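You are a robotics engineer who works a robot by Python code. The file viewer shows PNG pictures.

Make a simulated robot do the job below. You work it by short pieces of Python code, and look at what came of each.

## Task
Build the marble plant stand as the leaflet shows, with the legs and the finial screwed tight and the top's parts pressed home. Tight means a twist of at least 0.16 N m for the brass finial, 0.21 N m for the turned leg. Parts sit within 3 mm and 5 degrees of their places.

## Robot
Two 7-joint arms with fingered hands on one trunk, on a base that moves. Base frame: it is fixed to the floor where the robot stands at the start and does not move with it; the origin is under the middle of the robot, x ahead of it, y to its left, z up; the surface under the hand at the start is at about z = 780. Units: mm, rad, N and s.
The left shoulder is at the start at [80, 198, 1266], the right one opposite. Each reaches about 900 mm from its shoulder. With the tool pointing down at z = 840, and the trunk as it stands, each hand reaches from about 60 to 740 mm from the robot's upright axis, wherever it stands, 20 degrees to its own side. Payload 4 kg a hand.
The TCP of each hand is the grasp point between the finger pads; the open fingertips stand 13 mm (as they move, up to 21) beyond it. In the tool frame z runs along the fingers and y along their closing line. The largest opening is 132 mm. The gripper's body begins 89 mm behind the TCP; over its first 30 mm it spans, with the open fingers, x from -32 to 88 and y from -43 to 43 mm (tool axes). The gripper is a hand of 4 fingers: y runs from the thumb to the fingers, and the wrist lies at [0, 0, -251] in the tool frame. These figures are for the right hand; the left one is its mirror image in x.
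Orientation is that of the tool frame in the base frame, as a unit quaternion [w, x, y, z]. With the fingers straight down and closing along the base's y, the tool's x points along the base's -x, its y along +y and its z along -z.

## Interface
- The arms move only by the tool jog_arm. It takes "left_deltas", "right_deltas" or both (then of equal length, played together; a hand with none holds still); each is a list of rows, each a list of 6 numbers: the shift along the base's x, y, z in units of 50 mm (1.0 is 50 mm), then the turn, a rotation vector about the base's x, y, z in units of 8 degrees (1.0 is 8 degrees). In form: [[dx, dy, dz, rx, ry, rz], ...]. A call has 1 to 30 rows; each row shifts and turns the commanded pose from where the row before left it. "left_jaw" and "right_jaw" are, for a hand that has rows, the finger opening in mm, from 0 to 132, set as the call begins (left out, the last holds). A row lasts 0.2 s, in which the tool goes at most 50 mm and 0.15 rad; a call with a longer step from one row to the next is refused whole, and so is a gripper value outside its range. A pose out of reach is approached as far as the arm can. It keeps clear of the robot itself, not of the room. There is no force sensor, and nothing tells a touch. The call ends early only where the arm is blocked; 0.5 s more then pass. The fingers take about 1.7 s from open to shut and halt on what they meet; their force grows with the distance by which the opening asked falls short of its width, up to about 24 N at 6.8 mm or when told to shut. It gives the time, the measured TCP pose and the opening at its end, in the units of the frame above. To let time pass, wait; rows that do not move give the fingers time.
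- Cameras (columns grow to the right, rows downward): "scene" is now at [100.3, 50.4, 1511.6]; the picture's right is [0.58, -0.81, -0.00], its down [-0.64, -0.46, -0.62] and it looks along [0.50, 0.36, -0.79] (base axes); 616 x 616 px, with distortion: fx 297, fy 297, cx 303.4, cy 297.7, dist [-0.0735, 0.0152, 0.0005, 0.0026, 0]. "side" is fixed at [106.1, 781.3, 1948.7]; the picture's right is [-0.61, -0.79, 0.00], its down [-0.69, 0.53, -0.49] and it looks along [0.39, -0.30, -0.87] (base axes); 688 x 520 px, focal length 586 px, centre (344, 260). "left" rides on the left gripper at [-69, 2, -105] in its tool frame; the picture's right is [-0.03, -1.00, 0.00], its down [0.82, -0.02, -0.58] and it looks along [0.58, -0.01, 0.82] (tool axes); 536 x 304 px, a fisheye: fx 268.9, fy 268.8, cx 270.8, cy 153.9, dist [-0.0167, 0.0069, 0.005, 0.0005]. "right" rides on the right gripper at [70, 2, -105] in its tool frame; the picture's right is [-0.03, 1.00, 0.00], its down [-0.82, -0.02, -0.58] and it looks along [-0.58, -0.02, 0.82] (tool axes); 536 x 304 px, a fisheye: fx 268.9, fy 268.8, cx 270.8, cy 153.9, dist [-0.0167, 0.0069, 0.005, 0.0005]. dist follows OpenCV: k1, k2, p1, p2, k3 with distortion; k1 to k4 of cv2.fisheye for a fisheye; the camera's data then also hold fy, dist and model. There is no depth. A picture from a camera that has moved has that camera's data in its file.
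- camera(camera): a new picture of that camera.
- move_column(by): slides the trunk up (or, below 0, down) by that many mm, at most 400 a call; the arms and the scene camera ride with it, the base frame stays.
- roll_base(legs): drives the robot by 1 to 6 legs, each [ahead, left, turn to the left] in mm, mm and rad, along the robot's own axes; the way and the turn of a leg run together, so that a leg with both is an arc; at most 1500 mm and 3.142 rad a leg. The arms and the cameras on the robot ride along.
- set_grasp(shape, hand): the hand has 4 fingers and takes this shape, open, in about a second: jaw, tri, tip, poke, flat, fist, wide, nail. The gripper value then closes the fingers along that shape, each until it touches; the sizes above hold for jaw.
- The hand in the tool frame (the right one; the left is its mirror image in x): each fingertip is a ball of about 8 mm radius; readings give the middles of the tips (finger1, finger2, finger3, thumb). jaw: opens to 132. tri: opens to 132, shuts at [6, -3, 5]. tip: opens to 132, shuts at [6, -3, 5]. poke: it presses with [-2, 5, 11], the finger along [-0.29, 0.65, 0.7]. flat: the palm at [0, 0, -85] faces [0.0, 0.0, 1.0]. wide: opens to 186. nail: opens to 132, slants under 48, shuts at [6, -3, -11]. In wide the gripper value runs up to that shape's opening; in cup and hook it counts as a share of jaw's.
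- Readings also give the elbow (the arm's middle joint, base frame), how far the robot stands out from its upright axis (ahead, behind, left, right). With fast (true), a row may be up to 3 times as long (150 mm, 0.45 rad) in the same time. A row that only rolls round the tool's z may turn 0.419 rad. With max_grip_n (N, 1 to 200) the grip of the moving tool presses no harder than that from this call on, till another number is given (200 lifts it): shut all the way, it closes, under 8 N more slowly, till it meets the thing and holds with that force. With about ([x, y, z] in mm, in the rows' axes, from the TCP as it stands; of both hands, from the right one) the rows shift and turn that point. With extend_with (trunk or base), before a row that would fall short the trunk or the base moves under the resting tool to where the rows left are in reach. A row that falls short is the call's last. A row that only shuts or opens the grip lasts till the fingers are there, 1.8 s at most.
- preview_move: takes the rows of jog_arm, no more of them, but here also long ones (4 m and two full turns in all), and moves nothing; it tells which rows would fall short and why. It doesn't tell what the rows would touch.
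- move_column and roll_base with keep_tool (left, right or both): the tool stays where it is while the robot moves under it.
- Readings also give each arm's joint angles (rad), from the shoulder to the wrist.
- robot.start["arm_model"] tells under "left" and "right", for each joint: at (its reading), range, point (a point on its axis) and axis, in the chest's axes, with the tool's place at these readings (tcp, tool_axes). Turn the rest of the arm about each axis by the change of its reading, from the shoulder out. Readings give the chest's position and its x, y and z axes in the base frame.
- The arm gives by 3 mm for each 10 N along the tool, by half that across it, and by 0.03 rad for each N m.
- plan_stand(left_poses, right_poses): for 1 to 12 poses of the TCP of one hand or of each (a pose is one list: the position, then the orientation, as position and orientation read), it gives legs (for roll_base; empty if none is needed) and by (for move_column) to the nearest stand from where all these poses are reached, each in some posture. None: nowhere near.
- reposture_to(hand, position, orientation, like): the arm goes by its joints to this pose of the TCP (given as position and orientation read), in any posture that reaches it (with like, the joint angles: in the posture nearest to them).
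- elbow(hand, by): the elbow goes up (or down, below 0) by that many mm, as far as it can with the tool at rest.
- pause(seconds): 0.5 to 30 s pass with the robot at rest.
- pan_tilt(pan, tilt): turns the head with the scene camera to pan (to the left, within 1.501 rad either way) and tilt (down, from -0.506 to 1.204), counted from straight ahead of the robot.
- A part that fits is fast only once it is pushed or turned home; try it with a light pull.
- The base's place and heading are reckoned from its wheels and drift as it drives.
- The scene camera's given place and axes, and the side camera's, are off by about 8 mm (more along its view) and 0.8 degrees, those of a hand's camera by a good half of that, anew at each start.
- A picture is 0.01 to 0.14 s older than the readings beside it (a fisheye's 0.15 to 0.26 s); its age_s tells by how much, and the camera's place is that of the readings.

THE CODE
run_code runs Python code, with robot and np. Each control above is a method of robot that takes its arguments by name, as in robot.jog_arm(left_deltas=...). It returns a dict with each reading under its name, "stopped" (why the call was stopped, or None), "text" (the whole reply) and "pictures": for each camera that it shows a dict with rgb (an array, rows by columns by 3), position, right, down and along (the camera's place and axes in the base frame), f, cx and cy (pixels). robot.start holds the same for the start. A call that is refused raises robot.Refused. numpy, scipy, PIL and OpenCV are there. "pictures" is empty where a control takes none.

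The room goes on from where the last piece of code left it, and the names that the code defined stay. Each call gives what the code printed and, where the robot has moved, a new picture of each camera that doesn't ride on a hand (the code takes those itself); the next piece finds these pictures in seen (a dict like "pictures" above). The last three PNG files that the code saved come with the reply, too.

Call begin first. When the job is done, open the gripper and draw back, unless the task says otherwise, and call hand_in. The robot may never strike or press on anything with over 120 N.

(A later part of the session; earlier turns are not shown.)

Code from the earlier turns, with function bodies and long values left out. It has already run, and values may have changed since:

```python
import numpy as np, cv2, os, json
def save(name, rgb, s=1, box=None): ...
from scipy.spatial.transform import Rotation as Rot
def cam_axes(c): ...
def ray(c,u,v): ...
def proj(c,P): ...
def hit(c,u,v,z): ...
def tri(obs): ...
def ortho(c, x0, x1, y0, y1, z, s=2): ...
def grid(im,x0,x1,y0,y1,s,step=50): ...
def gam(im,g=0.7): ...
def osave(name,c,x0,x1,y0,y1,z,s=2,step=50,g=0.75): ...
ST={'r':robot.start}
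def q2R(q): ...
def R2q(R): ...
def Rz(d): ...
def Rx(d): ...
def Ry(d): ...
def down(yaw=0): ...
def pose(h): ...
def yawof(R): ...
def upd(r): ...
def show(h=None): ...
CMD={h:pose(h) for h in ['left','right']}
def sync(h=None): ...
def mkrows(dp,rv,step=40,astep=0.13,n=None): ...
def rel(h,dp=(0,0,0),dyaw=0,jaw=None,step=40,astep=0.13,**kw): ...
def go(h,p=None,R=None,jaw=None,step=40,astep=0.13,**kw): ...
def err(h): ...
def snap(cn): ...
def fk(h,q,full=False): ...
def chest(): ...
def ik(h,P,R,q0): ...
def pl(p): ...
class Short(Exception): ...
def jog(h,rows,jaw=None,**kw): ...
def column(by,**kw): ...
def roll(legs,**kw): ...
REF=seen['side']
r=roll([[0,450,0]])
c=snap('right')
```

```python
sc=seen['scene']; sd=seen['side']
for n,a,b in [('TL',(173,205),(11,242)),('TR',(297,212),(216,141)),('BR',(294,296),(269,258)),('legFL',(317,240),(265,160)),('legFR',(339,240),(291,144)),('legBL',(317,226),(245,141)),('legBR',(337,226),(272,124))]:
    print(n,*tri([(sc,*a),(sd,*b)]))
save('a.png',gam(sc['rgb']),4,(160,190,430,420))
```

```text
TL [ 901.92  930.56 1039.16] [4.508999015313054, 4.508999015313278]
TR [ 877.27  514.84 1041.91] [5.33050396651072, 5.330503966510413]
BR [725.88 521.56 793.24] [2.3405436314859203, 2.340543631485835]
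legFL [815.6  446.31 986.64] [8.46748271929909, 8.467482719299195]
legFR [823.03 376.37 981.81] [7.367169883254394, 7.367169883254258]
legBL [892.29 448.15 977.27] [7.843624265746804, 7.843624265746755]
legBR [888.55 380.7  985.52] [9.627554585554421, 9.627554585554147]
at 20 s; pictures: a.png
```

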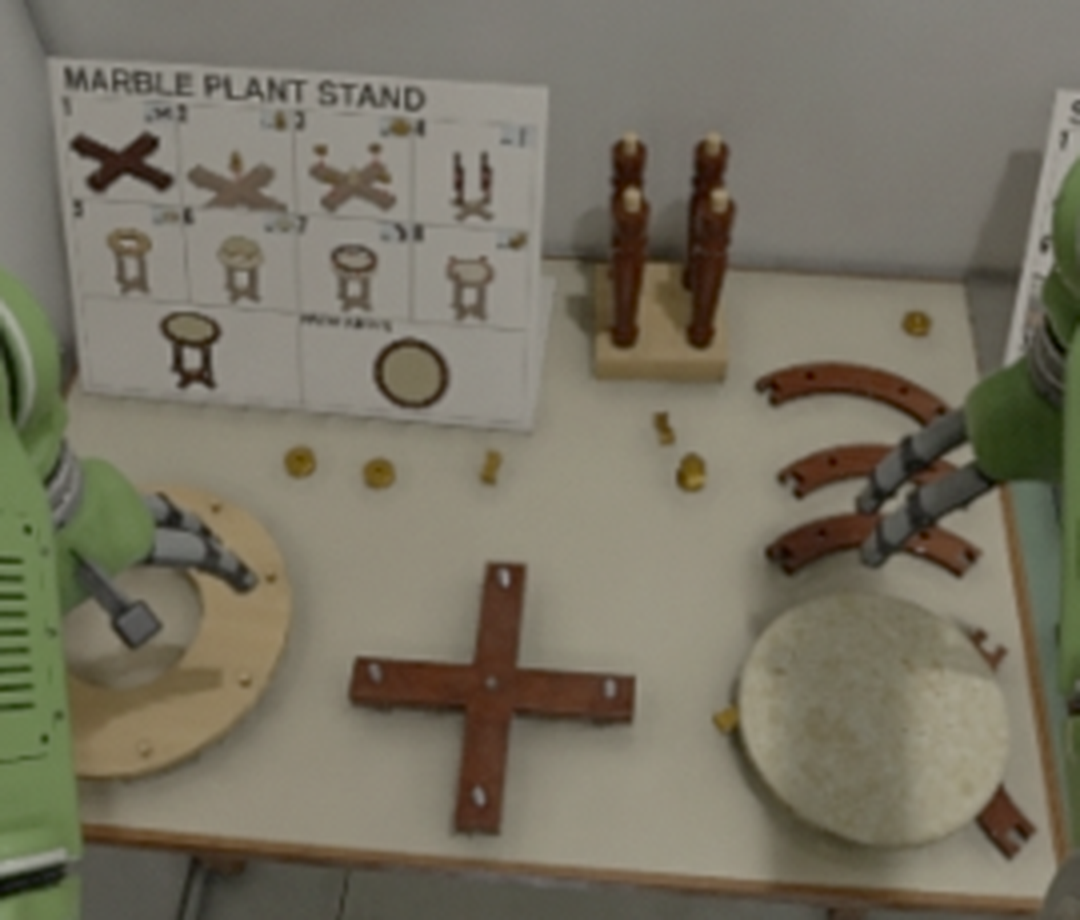

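```python
Rl=Ry(-25)@down(180)
go('left',[560,760,1020],down(-179)); 
go('left',[740,800,1010],Rl); show('left')
def rect(c,O,ex,ey,w,h,s):
    U,V=np.meshgrid((np.arange(int(w*s))+.5)/s,(np.arange(int(h*s))+.5)/s)
    P=np.array(O)+U[...,None]*np.array(ex)+V[...,None]*np.array(ey)
    uv=proj(c,P).astype(np.float32)
    return cv2.remap(np.ascontiguousarray(c['rgb']),uv[...,0],uv[...,1],cv2.INTER_CUBIC)
c=snap('left'); save('l.png',gam(c['rgb'])[::-1,::-1],2.4)
go('left',[740,620,1010],Rl)
c=snap('left'); save('l2.png',gam(c['rgb'])[::-1,::-1],2.4)
```

```text
left [ 738.1  799.9 1010.4] yaw 180.0 z [0.422, -0.004, -0.907] w 131.9 jaw q [0.26, 0.59, 0.58, 0.56, 2.8, 1.56, 0.84]
at 26 s; pictures: scene, side, l.png, l2.png
```

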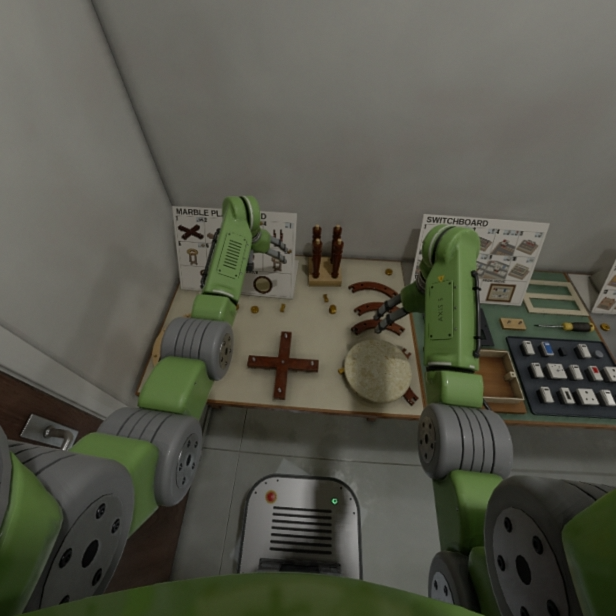

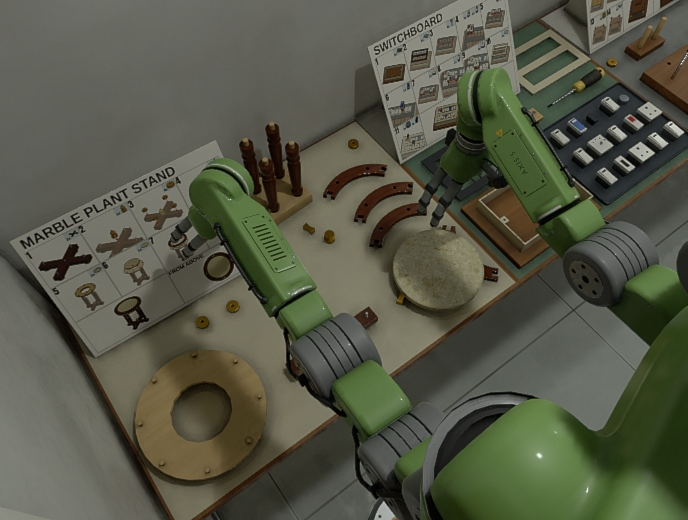

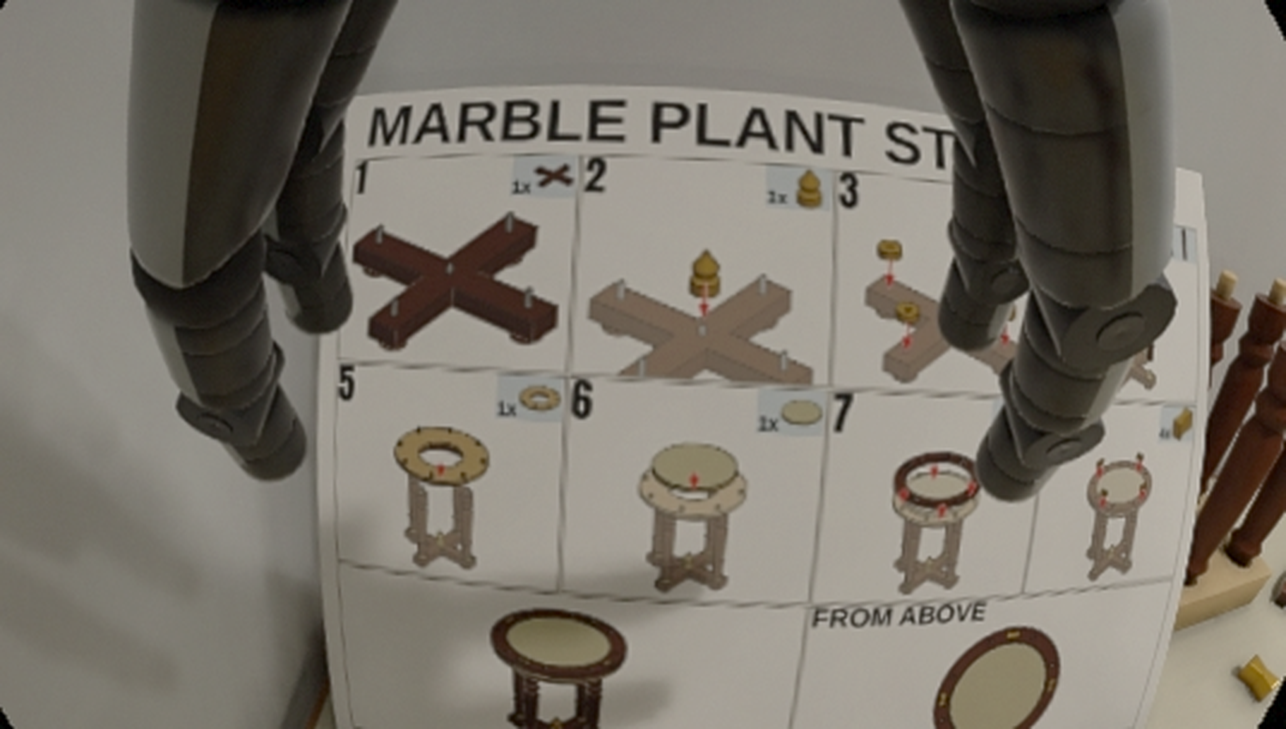

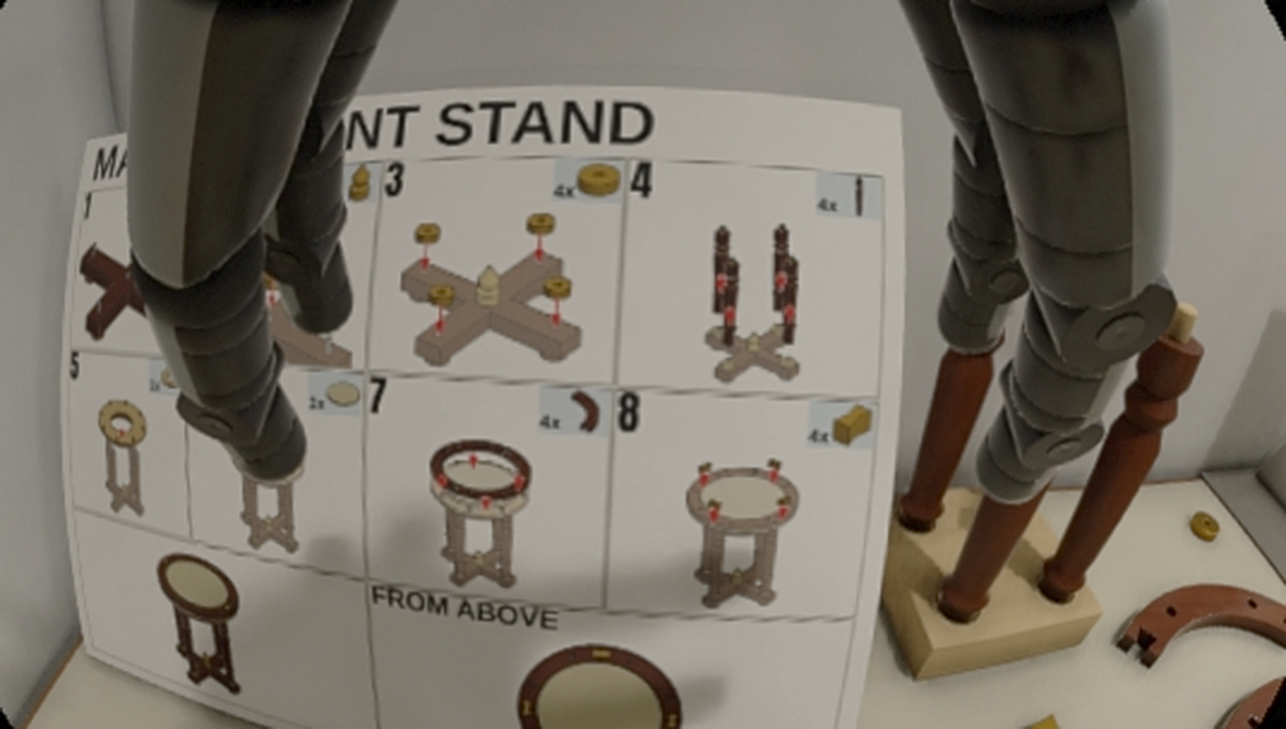

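```python
go('left',[765,590,950],Rl); show('left')
c=snap('left'); save('l.png',gam(c['rgb'])[::-1,::-1],4,(130,40,410,280))
go('left',[765,780,950],Rl)
c=snap('left'); save('l2.png',gam(c['rgb'])[::-1,::-1],4,(110,40,430,304))
go('left',[720,820,880],Rl)
c=snap('left'); save('l3.png',gam(c['rgb'])[::-1,::-1],4,(130,40,410,280))
```

```text
left [765.5 587.9 946.8] yaw -180.0 z [0.42, 0.0, -0.908] w 131.9 jaw q [-0.11, 0.72, 0.32, 0.49, 2.73, 1.29, 1.33]
NOTE: ['left hand out of reach, approached as far as the arm can: row 5 (row 5: joint 5 at its end (1 is at the shoulder); short by 4.0 mm and 0.0 rad)']
Traceback (most recent call last):
  File "code11", line 4, in <module>
    go('left',[765,780,950],Rl)
    ~~^^^^^^^^^^^^^^^^^^^^^^^^^
  File "code3", line 50, in go
    return jog(h,mkrows(dp,rv,step,astep),jaw,**kw)
  File "code6", line 12, in jog
    sync(h); raise Short(str(r.get('stopped'))+str(odd))
             ^^^^^^^^^^^^^^^^^^^^^^^^^^^^^^^^^^^^^^^^^^^
Short: None['left hand out of reach, approached as far as the arm can: row 5 (row 5: joint 5 at its end (1 is at the shoulder); short by 4.0 mm and 0.0 rad)']
at 29 s; pictures: scene, side, l.png
```

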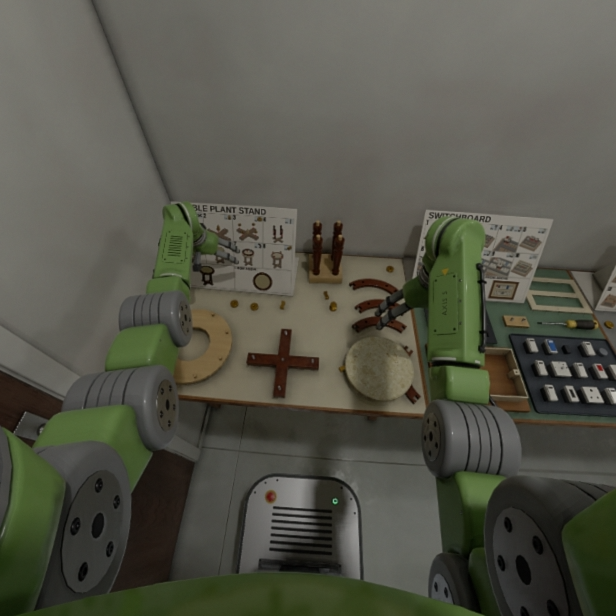

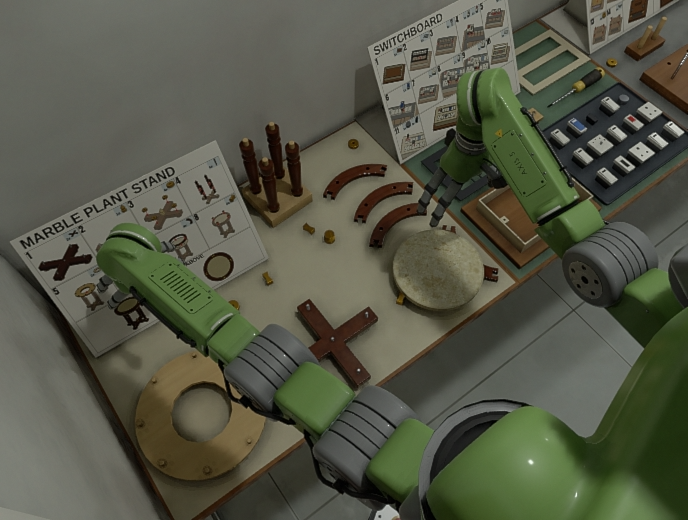

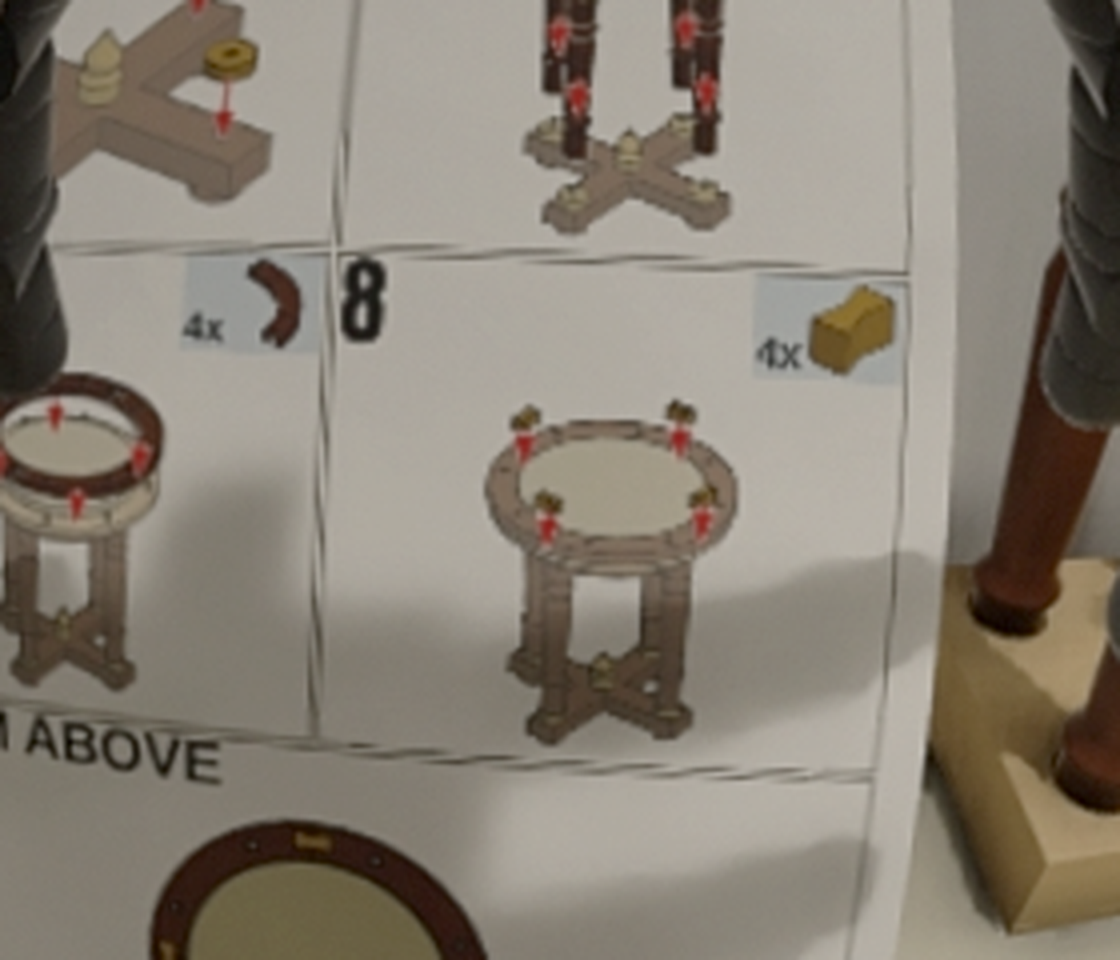

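```python
c=snap('left'); save('l2.png',gam(c['rgb'])[::-1,::-1],3.5,(110,40,430,304))
go('left',[700,760,900],Ry(-20)@down(180))
c=snap('left'); save('l3.png',gam(c['rgb'])[::-1,::-1],2.4)
go('left',[640,700,950],down(180)); go('left',[520,540,930],down(180)); show()
c=snap('left'); save('l.png',gam(c['rgb'])[::-1,::-1],2.4)
```

```text
left [517.5 538.2 929.6] yaw 179.9 z [0.004, 0.004, -1.0] w 131.9 jaw q [-0.26, -0.03, 0.84, 0.99, 2.32, 2.27, 1.0]
right [ 499.2  217.9 1040.8] yaw 0.1 z [0.0, 0.0, -1.0] w 132.0 jaw q [0.09, -0.33, 1.6, 0.64, 2.2, 2.44, 0.54]
base [2.4, 455.1, 0.002] chest [4.3, 451.8, 1401.6] t 33.6 out [574.0, 275.0, 280.0, 317.0]
at 34 s; pictures: scene, side, l2.png, l3.png, l.png
```

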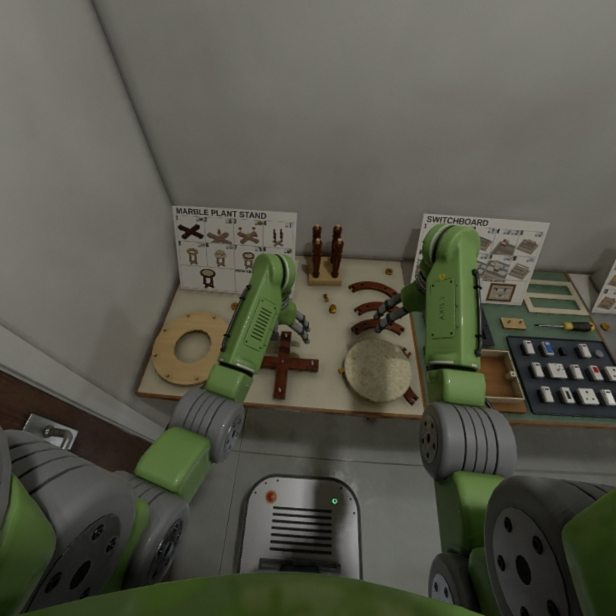

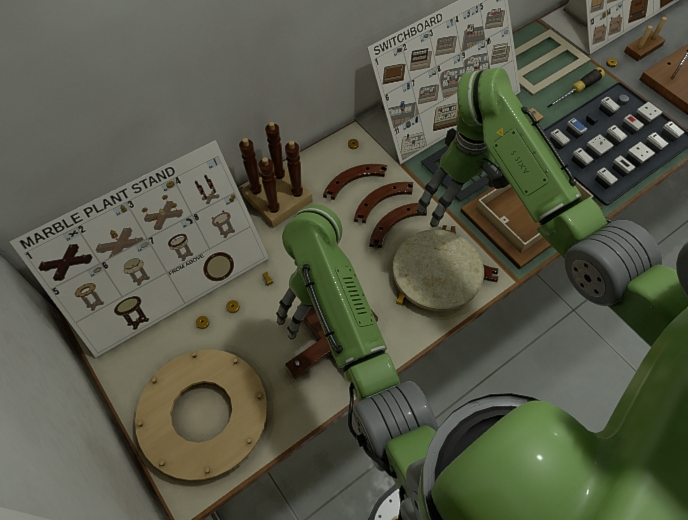

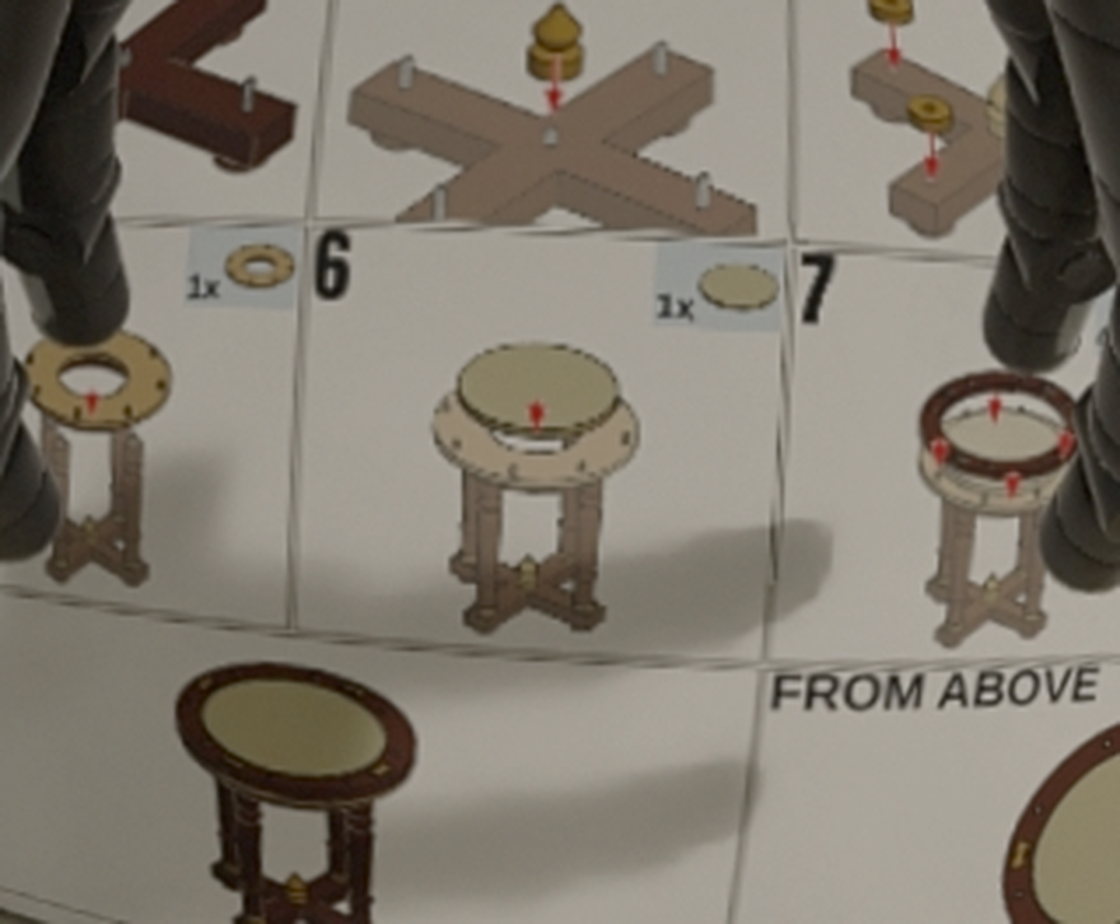

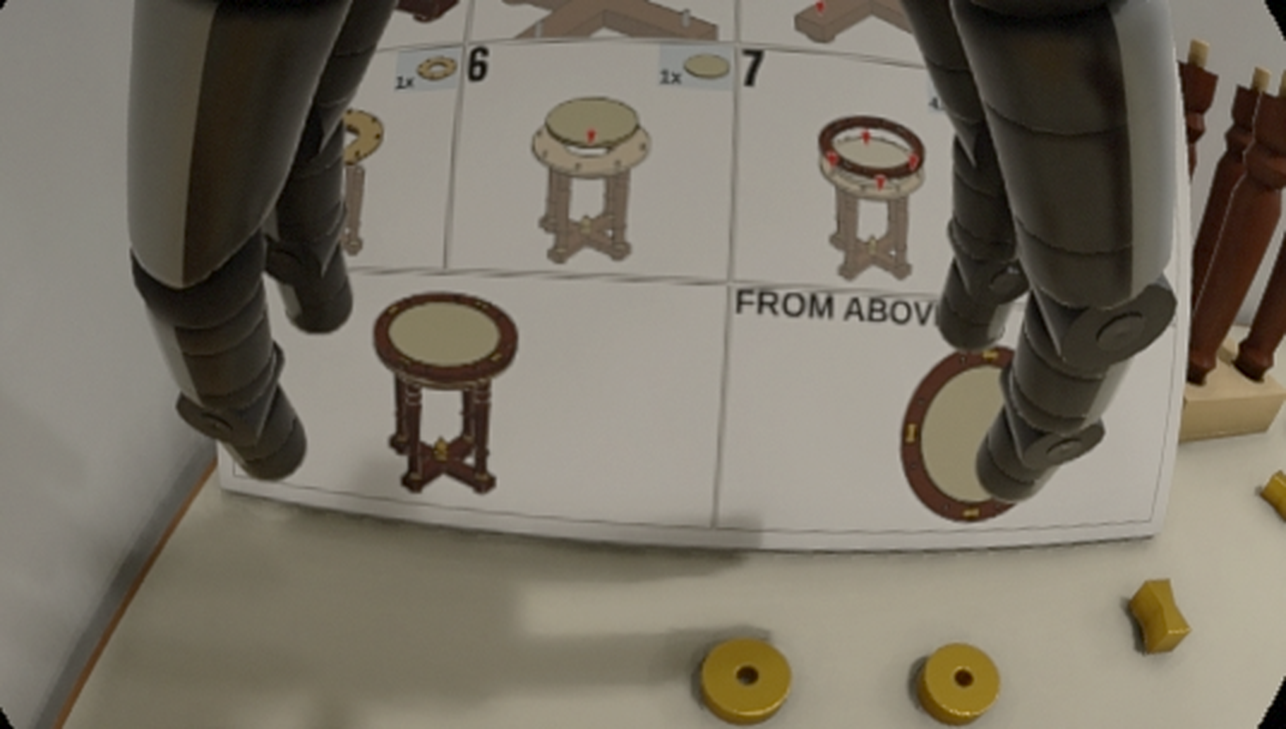

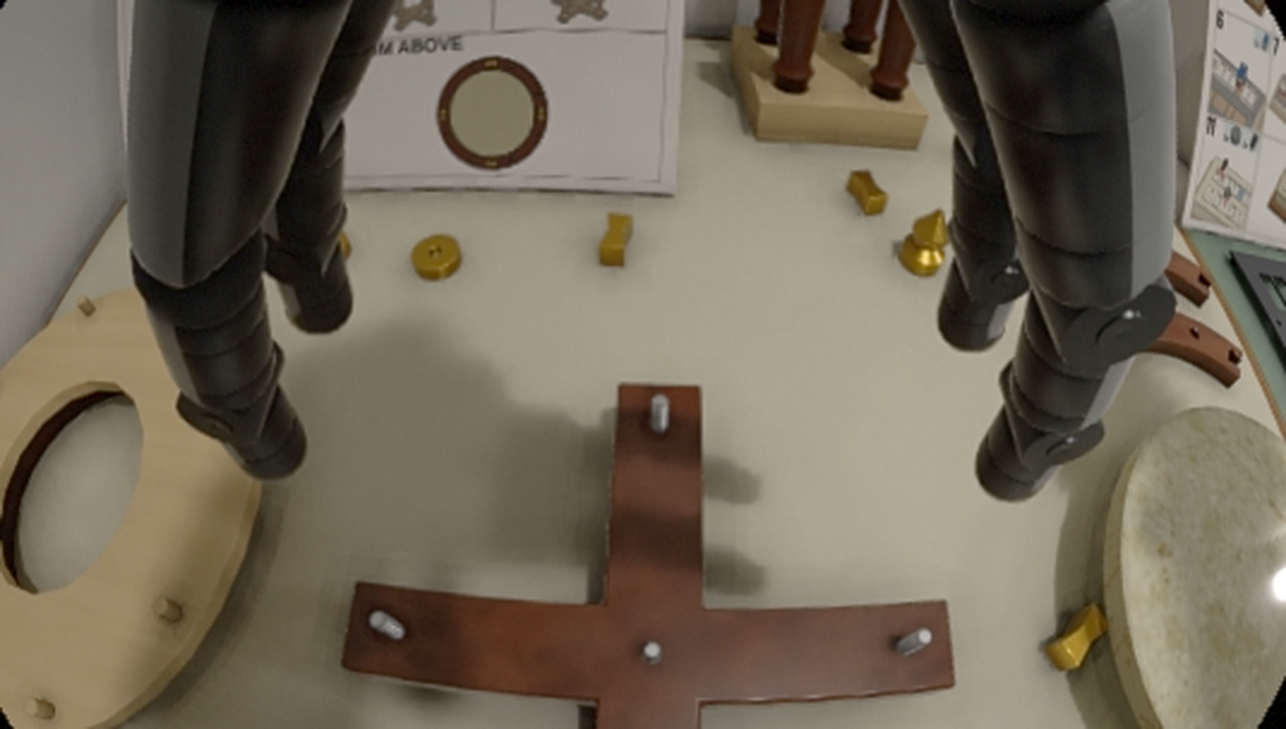

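```python
def wrap(a): return (a+180)%360-180
def azim(h,p):
    c,C=chest(); s=c+C@np.array([76.5,195.3 if h=='left' else -199.7,0]); return np.degrees(np.arctan2(p[1]-s[1],p[0]-s[0]))
def goy(h,p=None,yaw=None,R=None,jaw=None,step=40,astep=0.14,**kw):
    # go to pose, picking the roll direction that keeps joint 7 in range
    p0,R0=CMD[h]; p=p0 if p is None else np.array(p,float)
    if R is None: R=R0 if yaw is None else down(yaw)
    sg=1 if h=='left' else -1
    q7=np.degrees(ST['r'][h+'_joint angles'][6]); d=wrap(yawof(R)-yawof(R0)); da=azim(h,p)-azim(h,p0)
    d=min([d,d+360,d-360],key=lambda x:abs(q7+sg*(x-da))+ (0 if x==d else 0) if abs(q7+sg*(d-da))>165 else abs(x))
    T0=Rz(-yawof(R0))@R0; T1=Rz(-yawof(R))@R
    tv=Rot.from_matrix(T1@T0.T).as_rotvec()
    n=max(1,int(np.ceil(max(np.linalg.norm(p-p0)/step,np.hypot(np.radians(d),np.linalg.norm(tv))/astep*1.0)-1e-6)))
    while True:
        rows=[];Rp=R0
        for i in range(1,n+1):
            Ri=Rz(yawof(R0)+d*i/n)@Rot.from_rotvec(tv*i/n).as_matrix()@T0
            rows.append(list(map(float,np.r_[(p-p0)/n/50,Rot.from_matrix(Ri@Rp.T).as_rotvec()/np.radians(8)]))); Rp=Ri
        if max(np.linalg.norm(w[3:]) for w in rows)*np.radians(8)<0.148: break
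        n+=1
    return jog(h,rows,jaw,**kw)
def snap(cn):
    c=robot.camera(camera=cn)['pictures'][cn]
    if cn in('left','right'):
        c['tp'],c['tR']=pose(cn); c['cp'],c['cR']=CMD[cn]; c['tips']=np.array(ST['r'][cn+'_fingertips']); c['hand']=cn
    return c
goy('left',[520,640,1000],180); goy('right',[470,20,1020],0)
roll([[0,-170,0]]); show()
VL=[]
for yaw,dx,dy,z in [(180,-20,0,930),(225,0,10,920),(270,0,40,930),(135,0,0,920),(90,0,0,930),(45,10,0,920),(0,20,0,930)]:
    goy('left',[480+dx,250+dy,z],yaw); VL.append(snap('left')); print(yaw,err('left'),ST['r']['left_joint angles'][6])
def sheet(name,ims,nc=3,s=1):
    ims=list(ims)
    while len(ims)%nc: ims.append(np.zeros_like(ims[0]))
    save(name,np.vstack([np.hstack(ims[i:i+nc]) for i in range(0,len(ims),nc)]),s)
sheet('a.png',[gam(c['rgb']) for c in VL])
```

```text
left [518.2 467.7 999.6] yaw -180.0 z [0.004, 0.006, -1.0] w 131.9 jaw q [-0.03, -0.16, 1.18, 0.92, 2.14, 2.52, 0.6]
right [ 471.  -152.6 1020.1] yaw 0.2 z [-0.0, 0.006, -1.0] w 132.0 jaw q [0.56, -0.13, 1.42, 0.57, 2.26, 2.37, 0.13]
base [4.7, 282.4, 0.008] chest [5.5, 278.9, 1397.6] t 39.4 out [577.0, 275.0, 275.0, 520.0]
180 [ 1.8  -0.7   0.2  -0.11  0.    0.11] 1.271
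225 [ 0.2   1.1   1.3  -0.27 -0.24  0.03] 2.014
270 [ 0.8   2.6   1.2  -0.16 -0.    0.16] 2.656
135 [-0.1   0.4   0.6   0.09  0.21  0.08] 0.525
90 [-0.8   1.5  -0.5   0.24  0.24 -0.16] -0.257
45 [ 0.7   1.1   0.5   0.49  0.33 -0.08] -1.0
0 [ 0.7   1.3   0.9   0.46  0.23 -0.11] -1.775
at 53 s; pictures: scene, side, a.png
```

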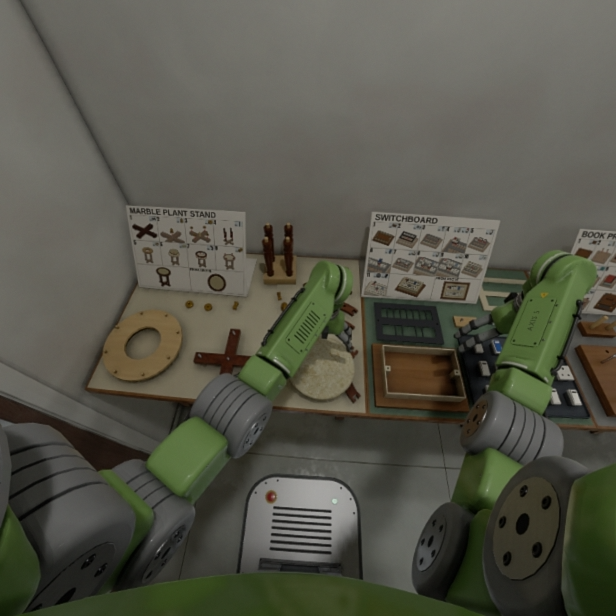

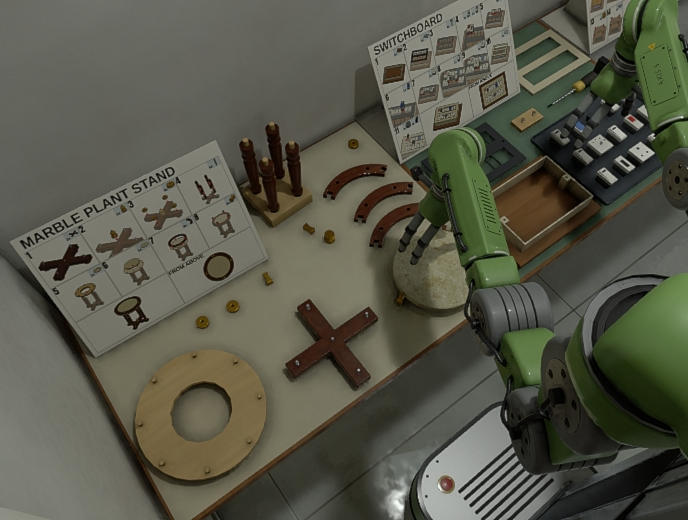

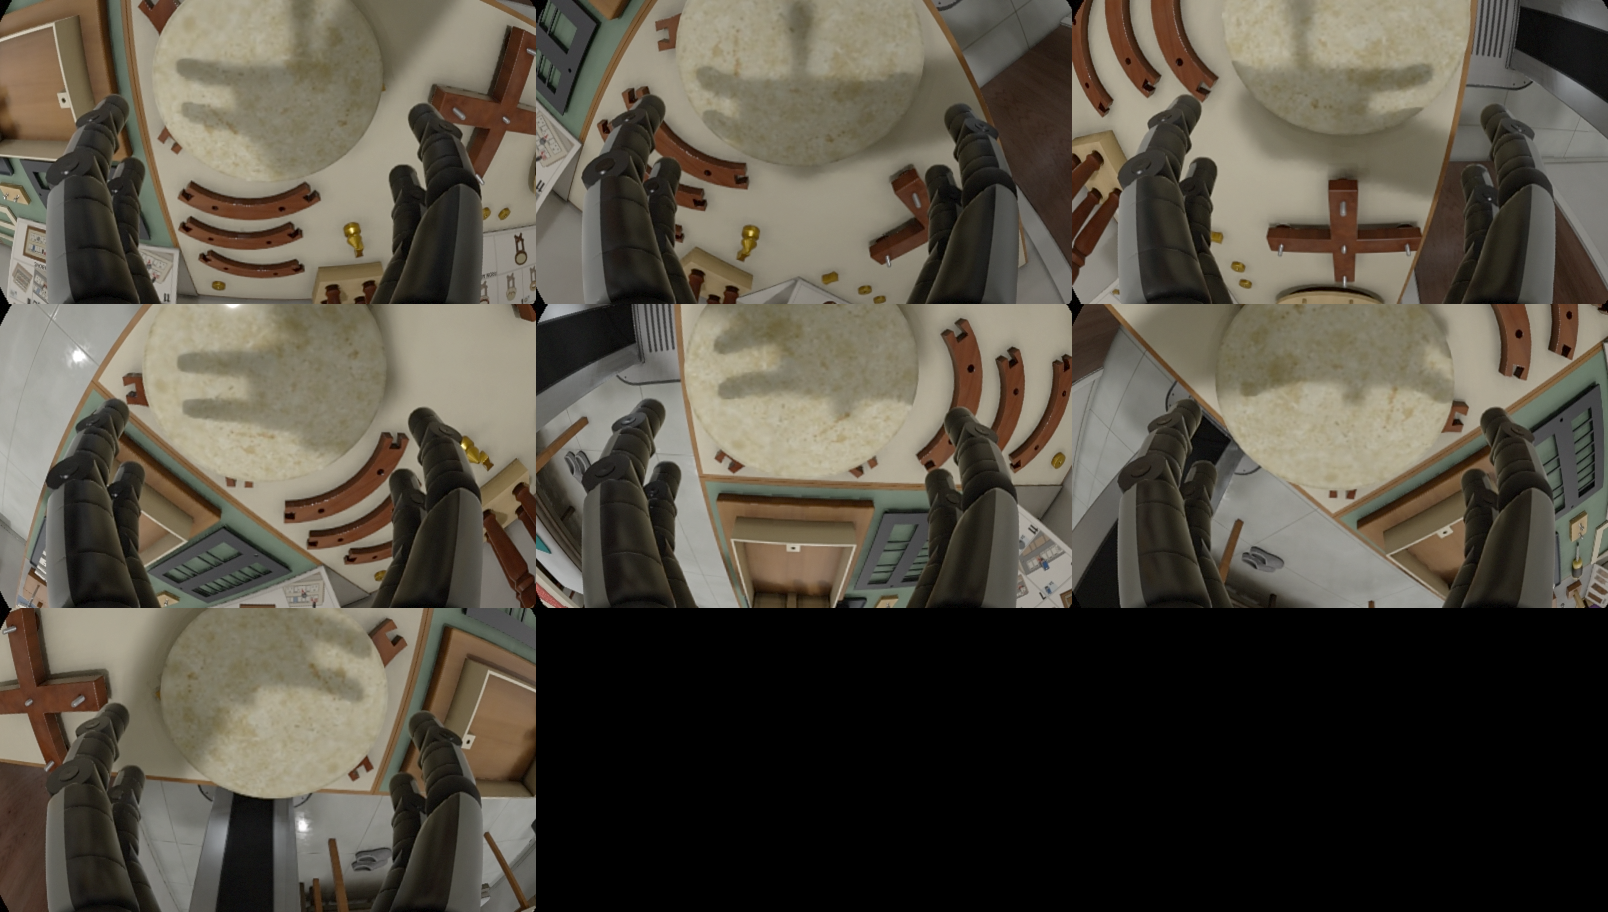

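```python
def tryview(h,V,p,R):
    try:
        goy(h,p,R=R); V.append(snap(h))
    except Short as e: print('short',p)
for p,R in [([520,250,885],down(0)),([540,300,990],down(20)),([480,330,960],down(90)),([470,270,885],down(100)),([480,250,900],Rx(-20)@down(90)),([480,250,910],Rx(18)@down(90)),
            ([450,250,885],down(180)),([400,250,980],down(180)),([470,250,910],Ry(-20)@down(180)),([440,250,910],Ry(15)@down(180)),([480,190,900],down(250))]:
    tryview('left',VL,p,R)
goy('left',[480,300,1000],180); goy('left',[520,600,1000],180)
VR=[]
for p,R in [([460,240,930],down(0)),([470,230,920],down(45)),([480,220,930],down(90)),([490,230,920],down(135)),([500,240,930],down(175)),([470,230,890],down(90)),([450,240,885],down(0)),([430,240,980],down(0)),
            ([470,240,910],Ry(-20)@down(0)),([470,240,910],Ry(12)@down(0)),([470,260,920],down(-45)),([480,280,930],down(-90)),([480,240,910],Rx(-18)@down(-90)),([480,250,910],Rx(18)@down(-90)),([500,300,980],down(-110))]:
    tryview('right',VR,p,R)
goy('right',[480,100,1000],0)
print(len(VL),len(VR))
sheet('a.png',[gam(c['rgb']) for c in VL[7:]],3,0.8); sheet('b.png',[gam(c['rgb']) for c in VR],3,0.8)
```

```text
18 15
at 104 s; pictures: scene, side, a.png, b.png
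```

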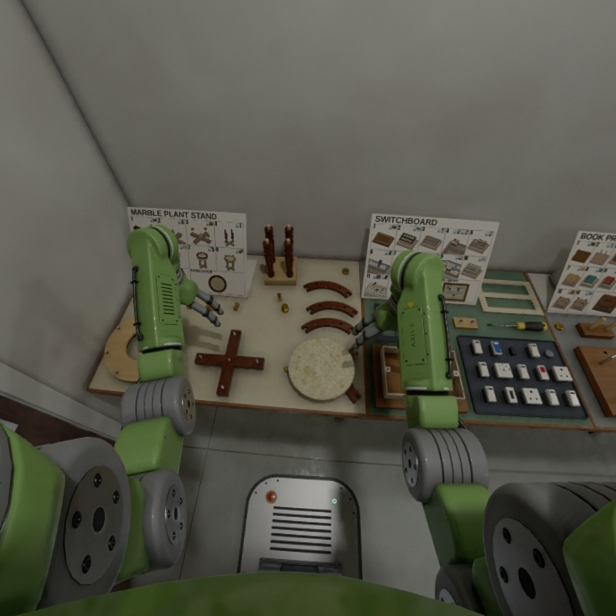

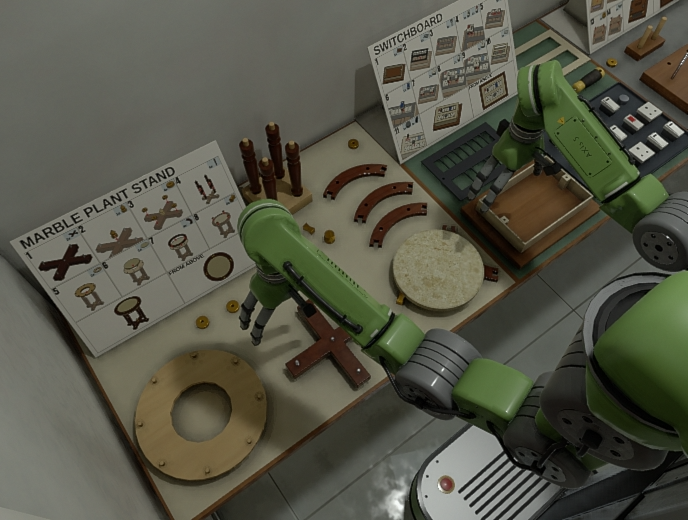

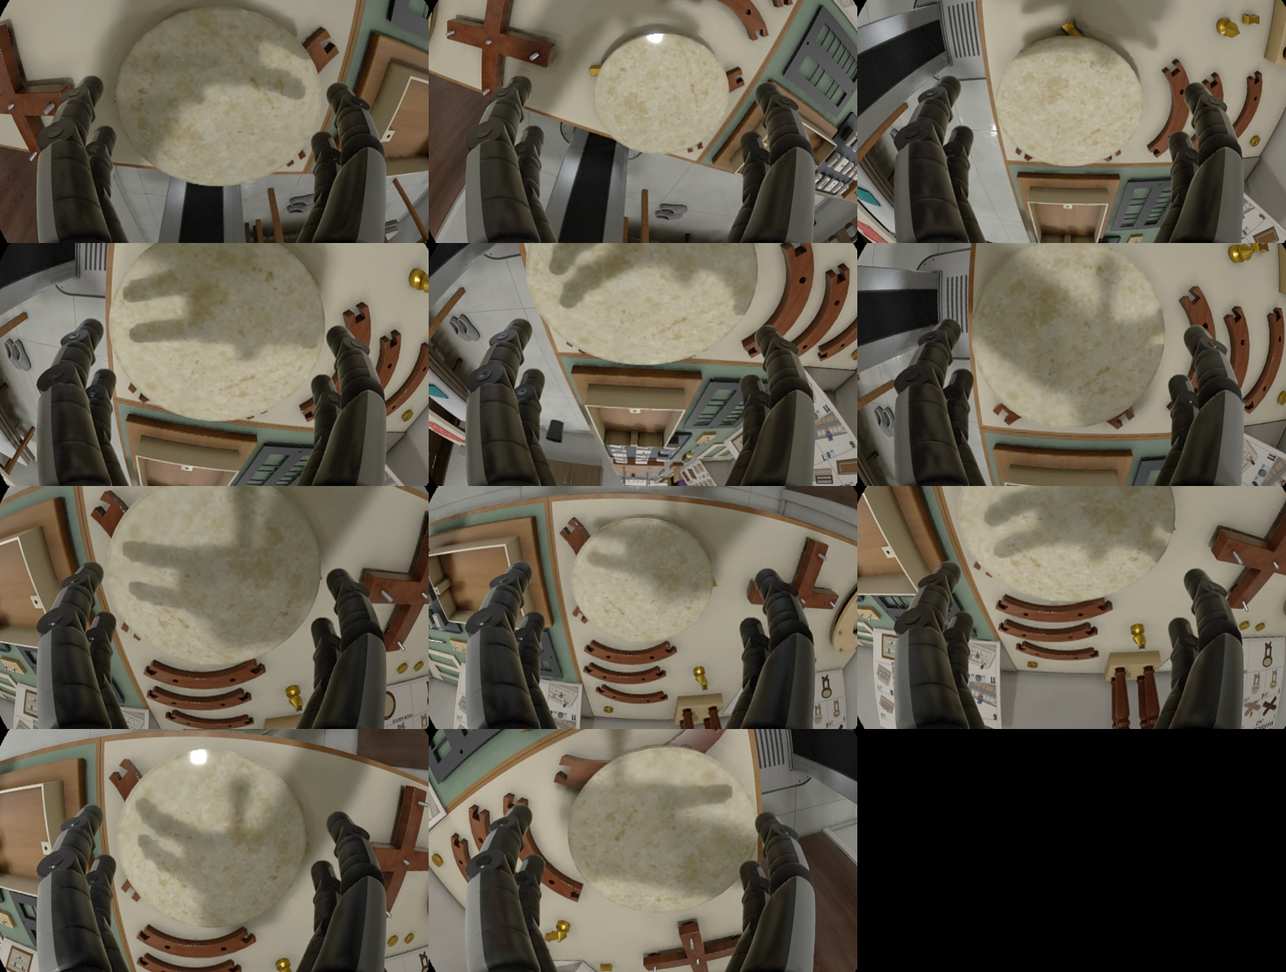

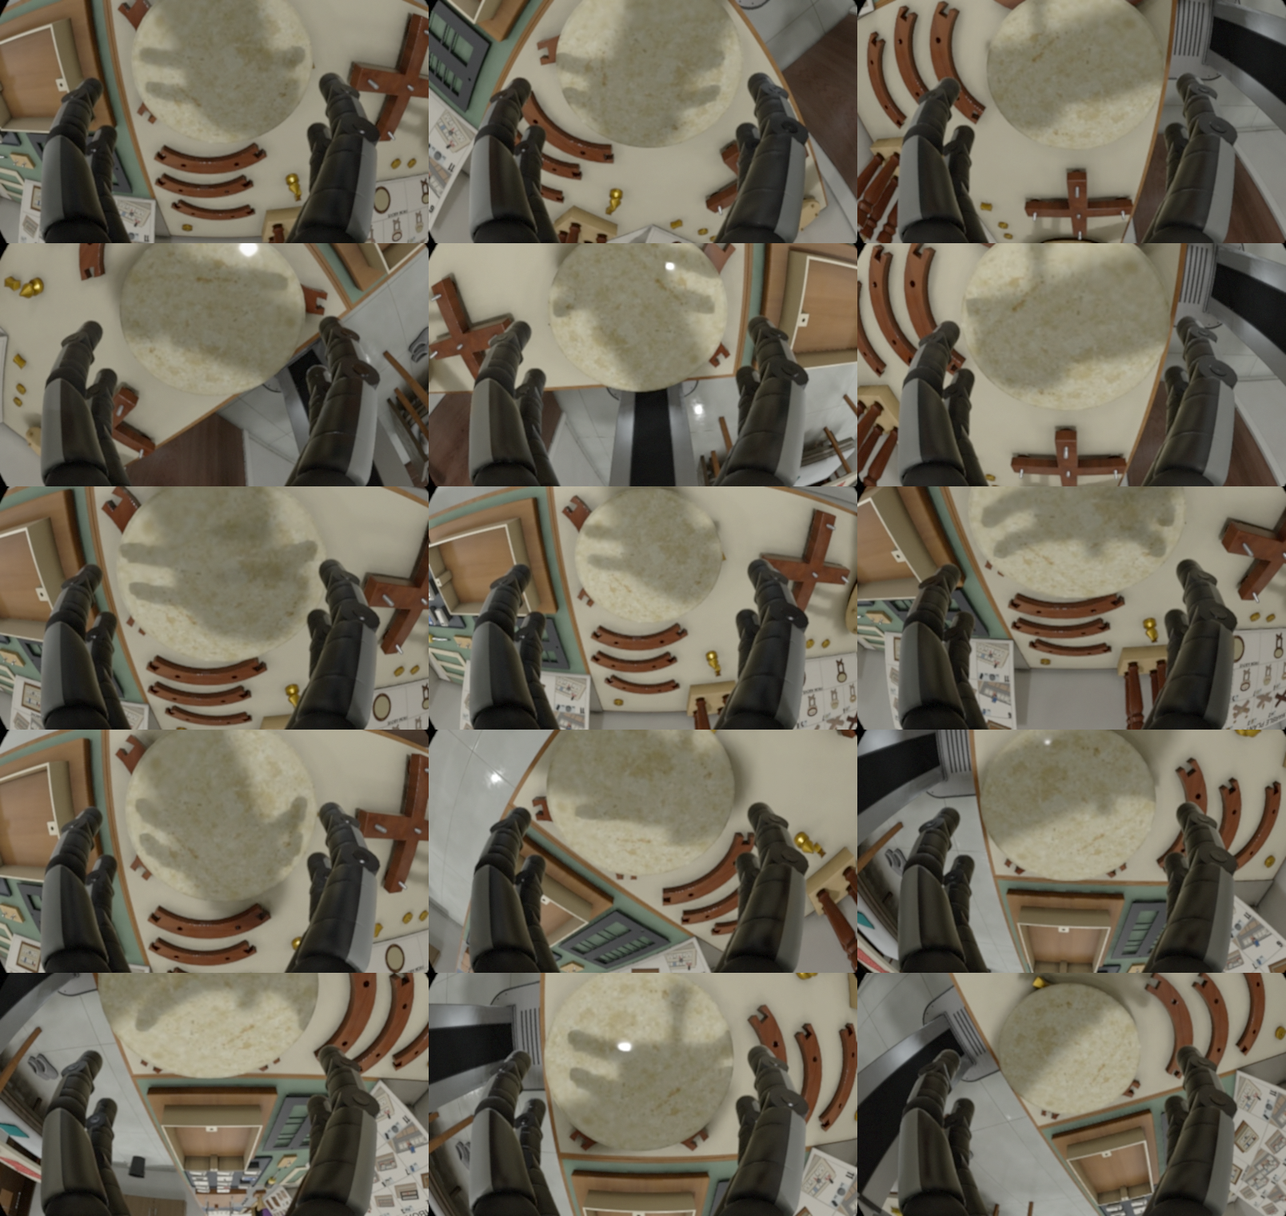

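```python
NOM={}
for h,V in (('left',VL),('right',VR)):
    ts=np.array([c['tR'].T@(c['position']-c['tp']) for c in V]); Rs=Rot.from_matrix([c['tR'].T@cam_axes(c) for c in V])
    NOM[h]=(ts.mean(0),Rs.mean().as_matrix()); print(h,ts.mean(0),ts.std(0),np.degrees((Rs*Rs.mean().inv()).as_rotvec()).std(0))
    E=np.array([np.r_[c['tp']-c['cp'],np.degrees(Rot.from_matrix(c['tR']@c['cR'].T).as_rotvec())] for c in V]); print(' meas-cmd',E.mean(0),E.std(0))
CAL={h:np.zeros(6) for h in NOM}
def mkcam(c,cal=None,d=None,src='t'):
    h=c['hand']; cal=CAL[h] if cal is None else cal
    t,Rc=NOM[h]; t=t+cal[:3]; Rc=Rot.from_rotvec(np.radians(cal[3:6])).as_matrix()@Rc
    p,R=c[src+'p'],c[src+'R']
    if d is not None: p=p+d[:3]; R=Rot.from_rotvec(np.radians(d[3:])).as_matrix()@R
    A=R@Rc; o=dict(c); o['position']=p+R@t; o['right'],o['down'],o['along']=A.T
    return o
def feat(c):
    im=c['rgb'].astype(np.float32)+2
    return np.log(im[...,2])-0.5*np.log(im[...,1])-0.5*np.log(im[...,0])
def fmask(h):
    V=VL if h=='left' else VR
    med=np.max([c['rgb'].max(2) for c in V[:7]],0)
    m=np.median([c['rgb'].mean(2) for c in V],0)<75
    m=cv2.morphologyEx(m.astype(np.uint8),cv2.MORPH_CLOSE,np.ones((15,15),np.uint8))
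    return 1-cv2.dilate(m,np.ones((13,13),np.uint8))
FM={h:fmask(h) for h in NOM}
PL=np.array([812.,0,0]); C0=np.array([470.,235.]); S=1.5; HW=115
def pz(X,Y): return PL[0]+PL[1]*(X-C0[0])+PL[2]*(Y-C0[1])
def pix2w(r,cc):
    X=C0[0]+HW-(r+.5)/S; Y=C0[1]+HW-(cc+.5)/S; return np.stack([X,Y,pz(X,Y)],-1)
def orth2(c):
    n=int(2*HW*S); r,cc=np.meshgrid(np.arange(n),np.arange(n),indexing='ij')
    uv=proj(c,pix2w(r,cc)).astype(np.float32)
    f=cv2.remap(feat(c),uv[...,0],uv[...,1],cv2.INTER_CUBIC,borderMode=cv2.BORDER_REPLICATE)
    m=cv2.remap(FM[c['hand']],uv[...,0],uv[...,1],cv2.INTER_NEAREST)
    f=cv2.GaussianBlur(f,(0,0),1.6)-cv2.GaussianBlur(f,(0,0),8)
    return np.clip(f,-.08,.08),m
V=VL+VR
O=[orth2(mkcam(c)) for c in V]
sheet('a.png',[np.clip(128+o[0]*2500,0,255)*o[1] for o in O[::3]],4,1)
```

```text
left [ -69.52    1.83 -104.65] [0.83 0.83 0.9 ] [0.11 0.08 0.07]
 meas-cmd [0.15 1.18 0.32 0.05 0.1  0.09] [1.42 1.3  1.28 0.23 0.17 0.2 ]
right [  69.48    1.5  -104.84] [1.18 0.86 1.14] [0.1  0.09 0.06]
 meas-cmd [-0.23 -0.69  0.51 -0.14  0.08 -0.05] [1.16 0.98 1.   0.29 0.27 0.19]
at 104 s; pictures: a.png
```

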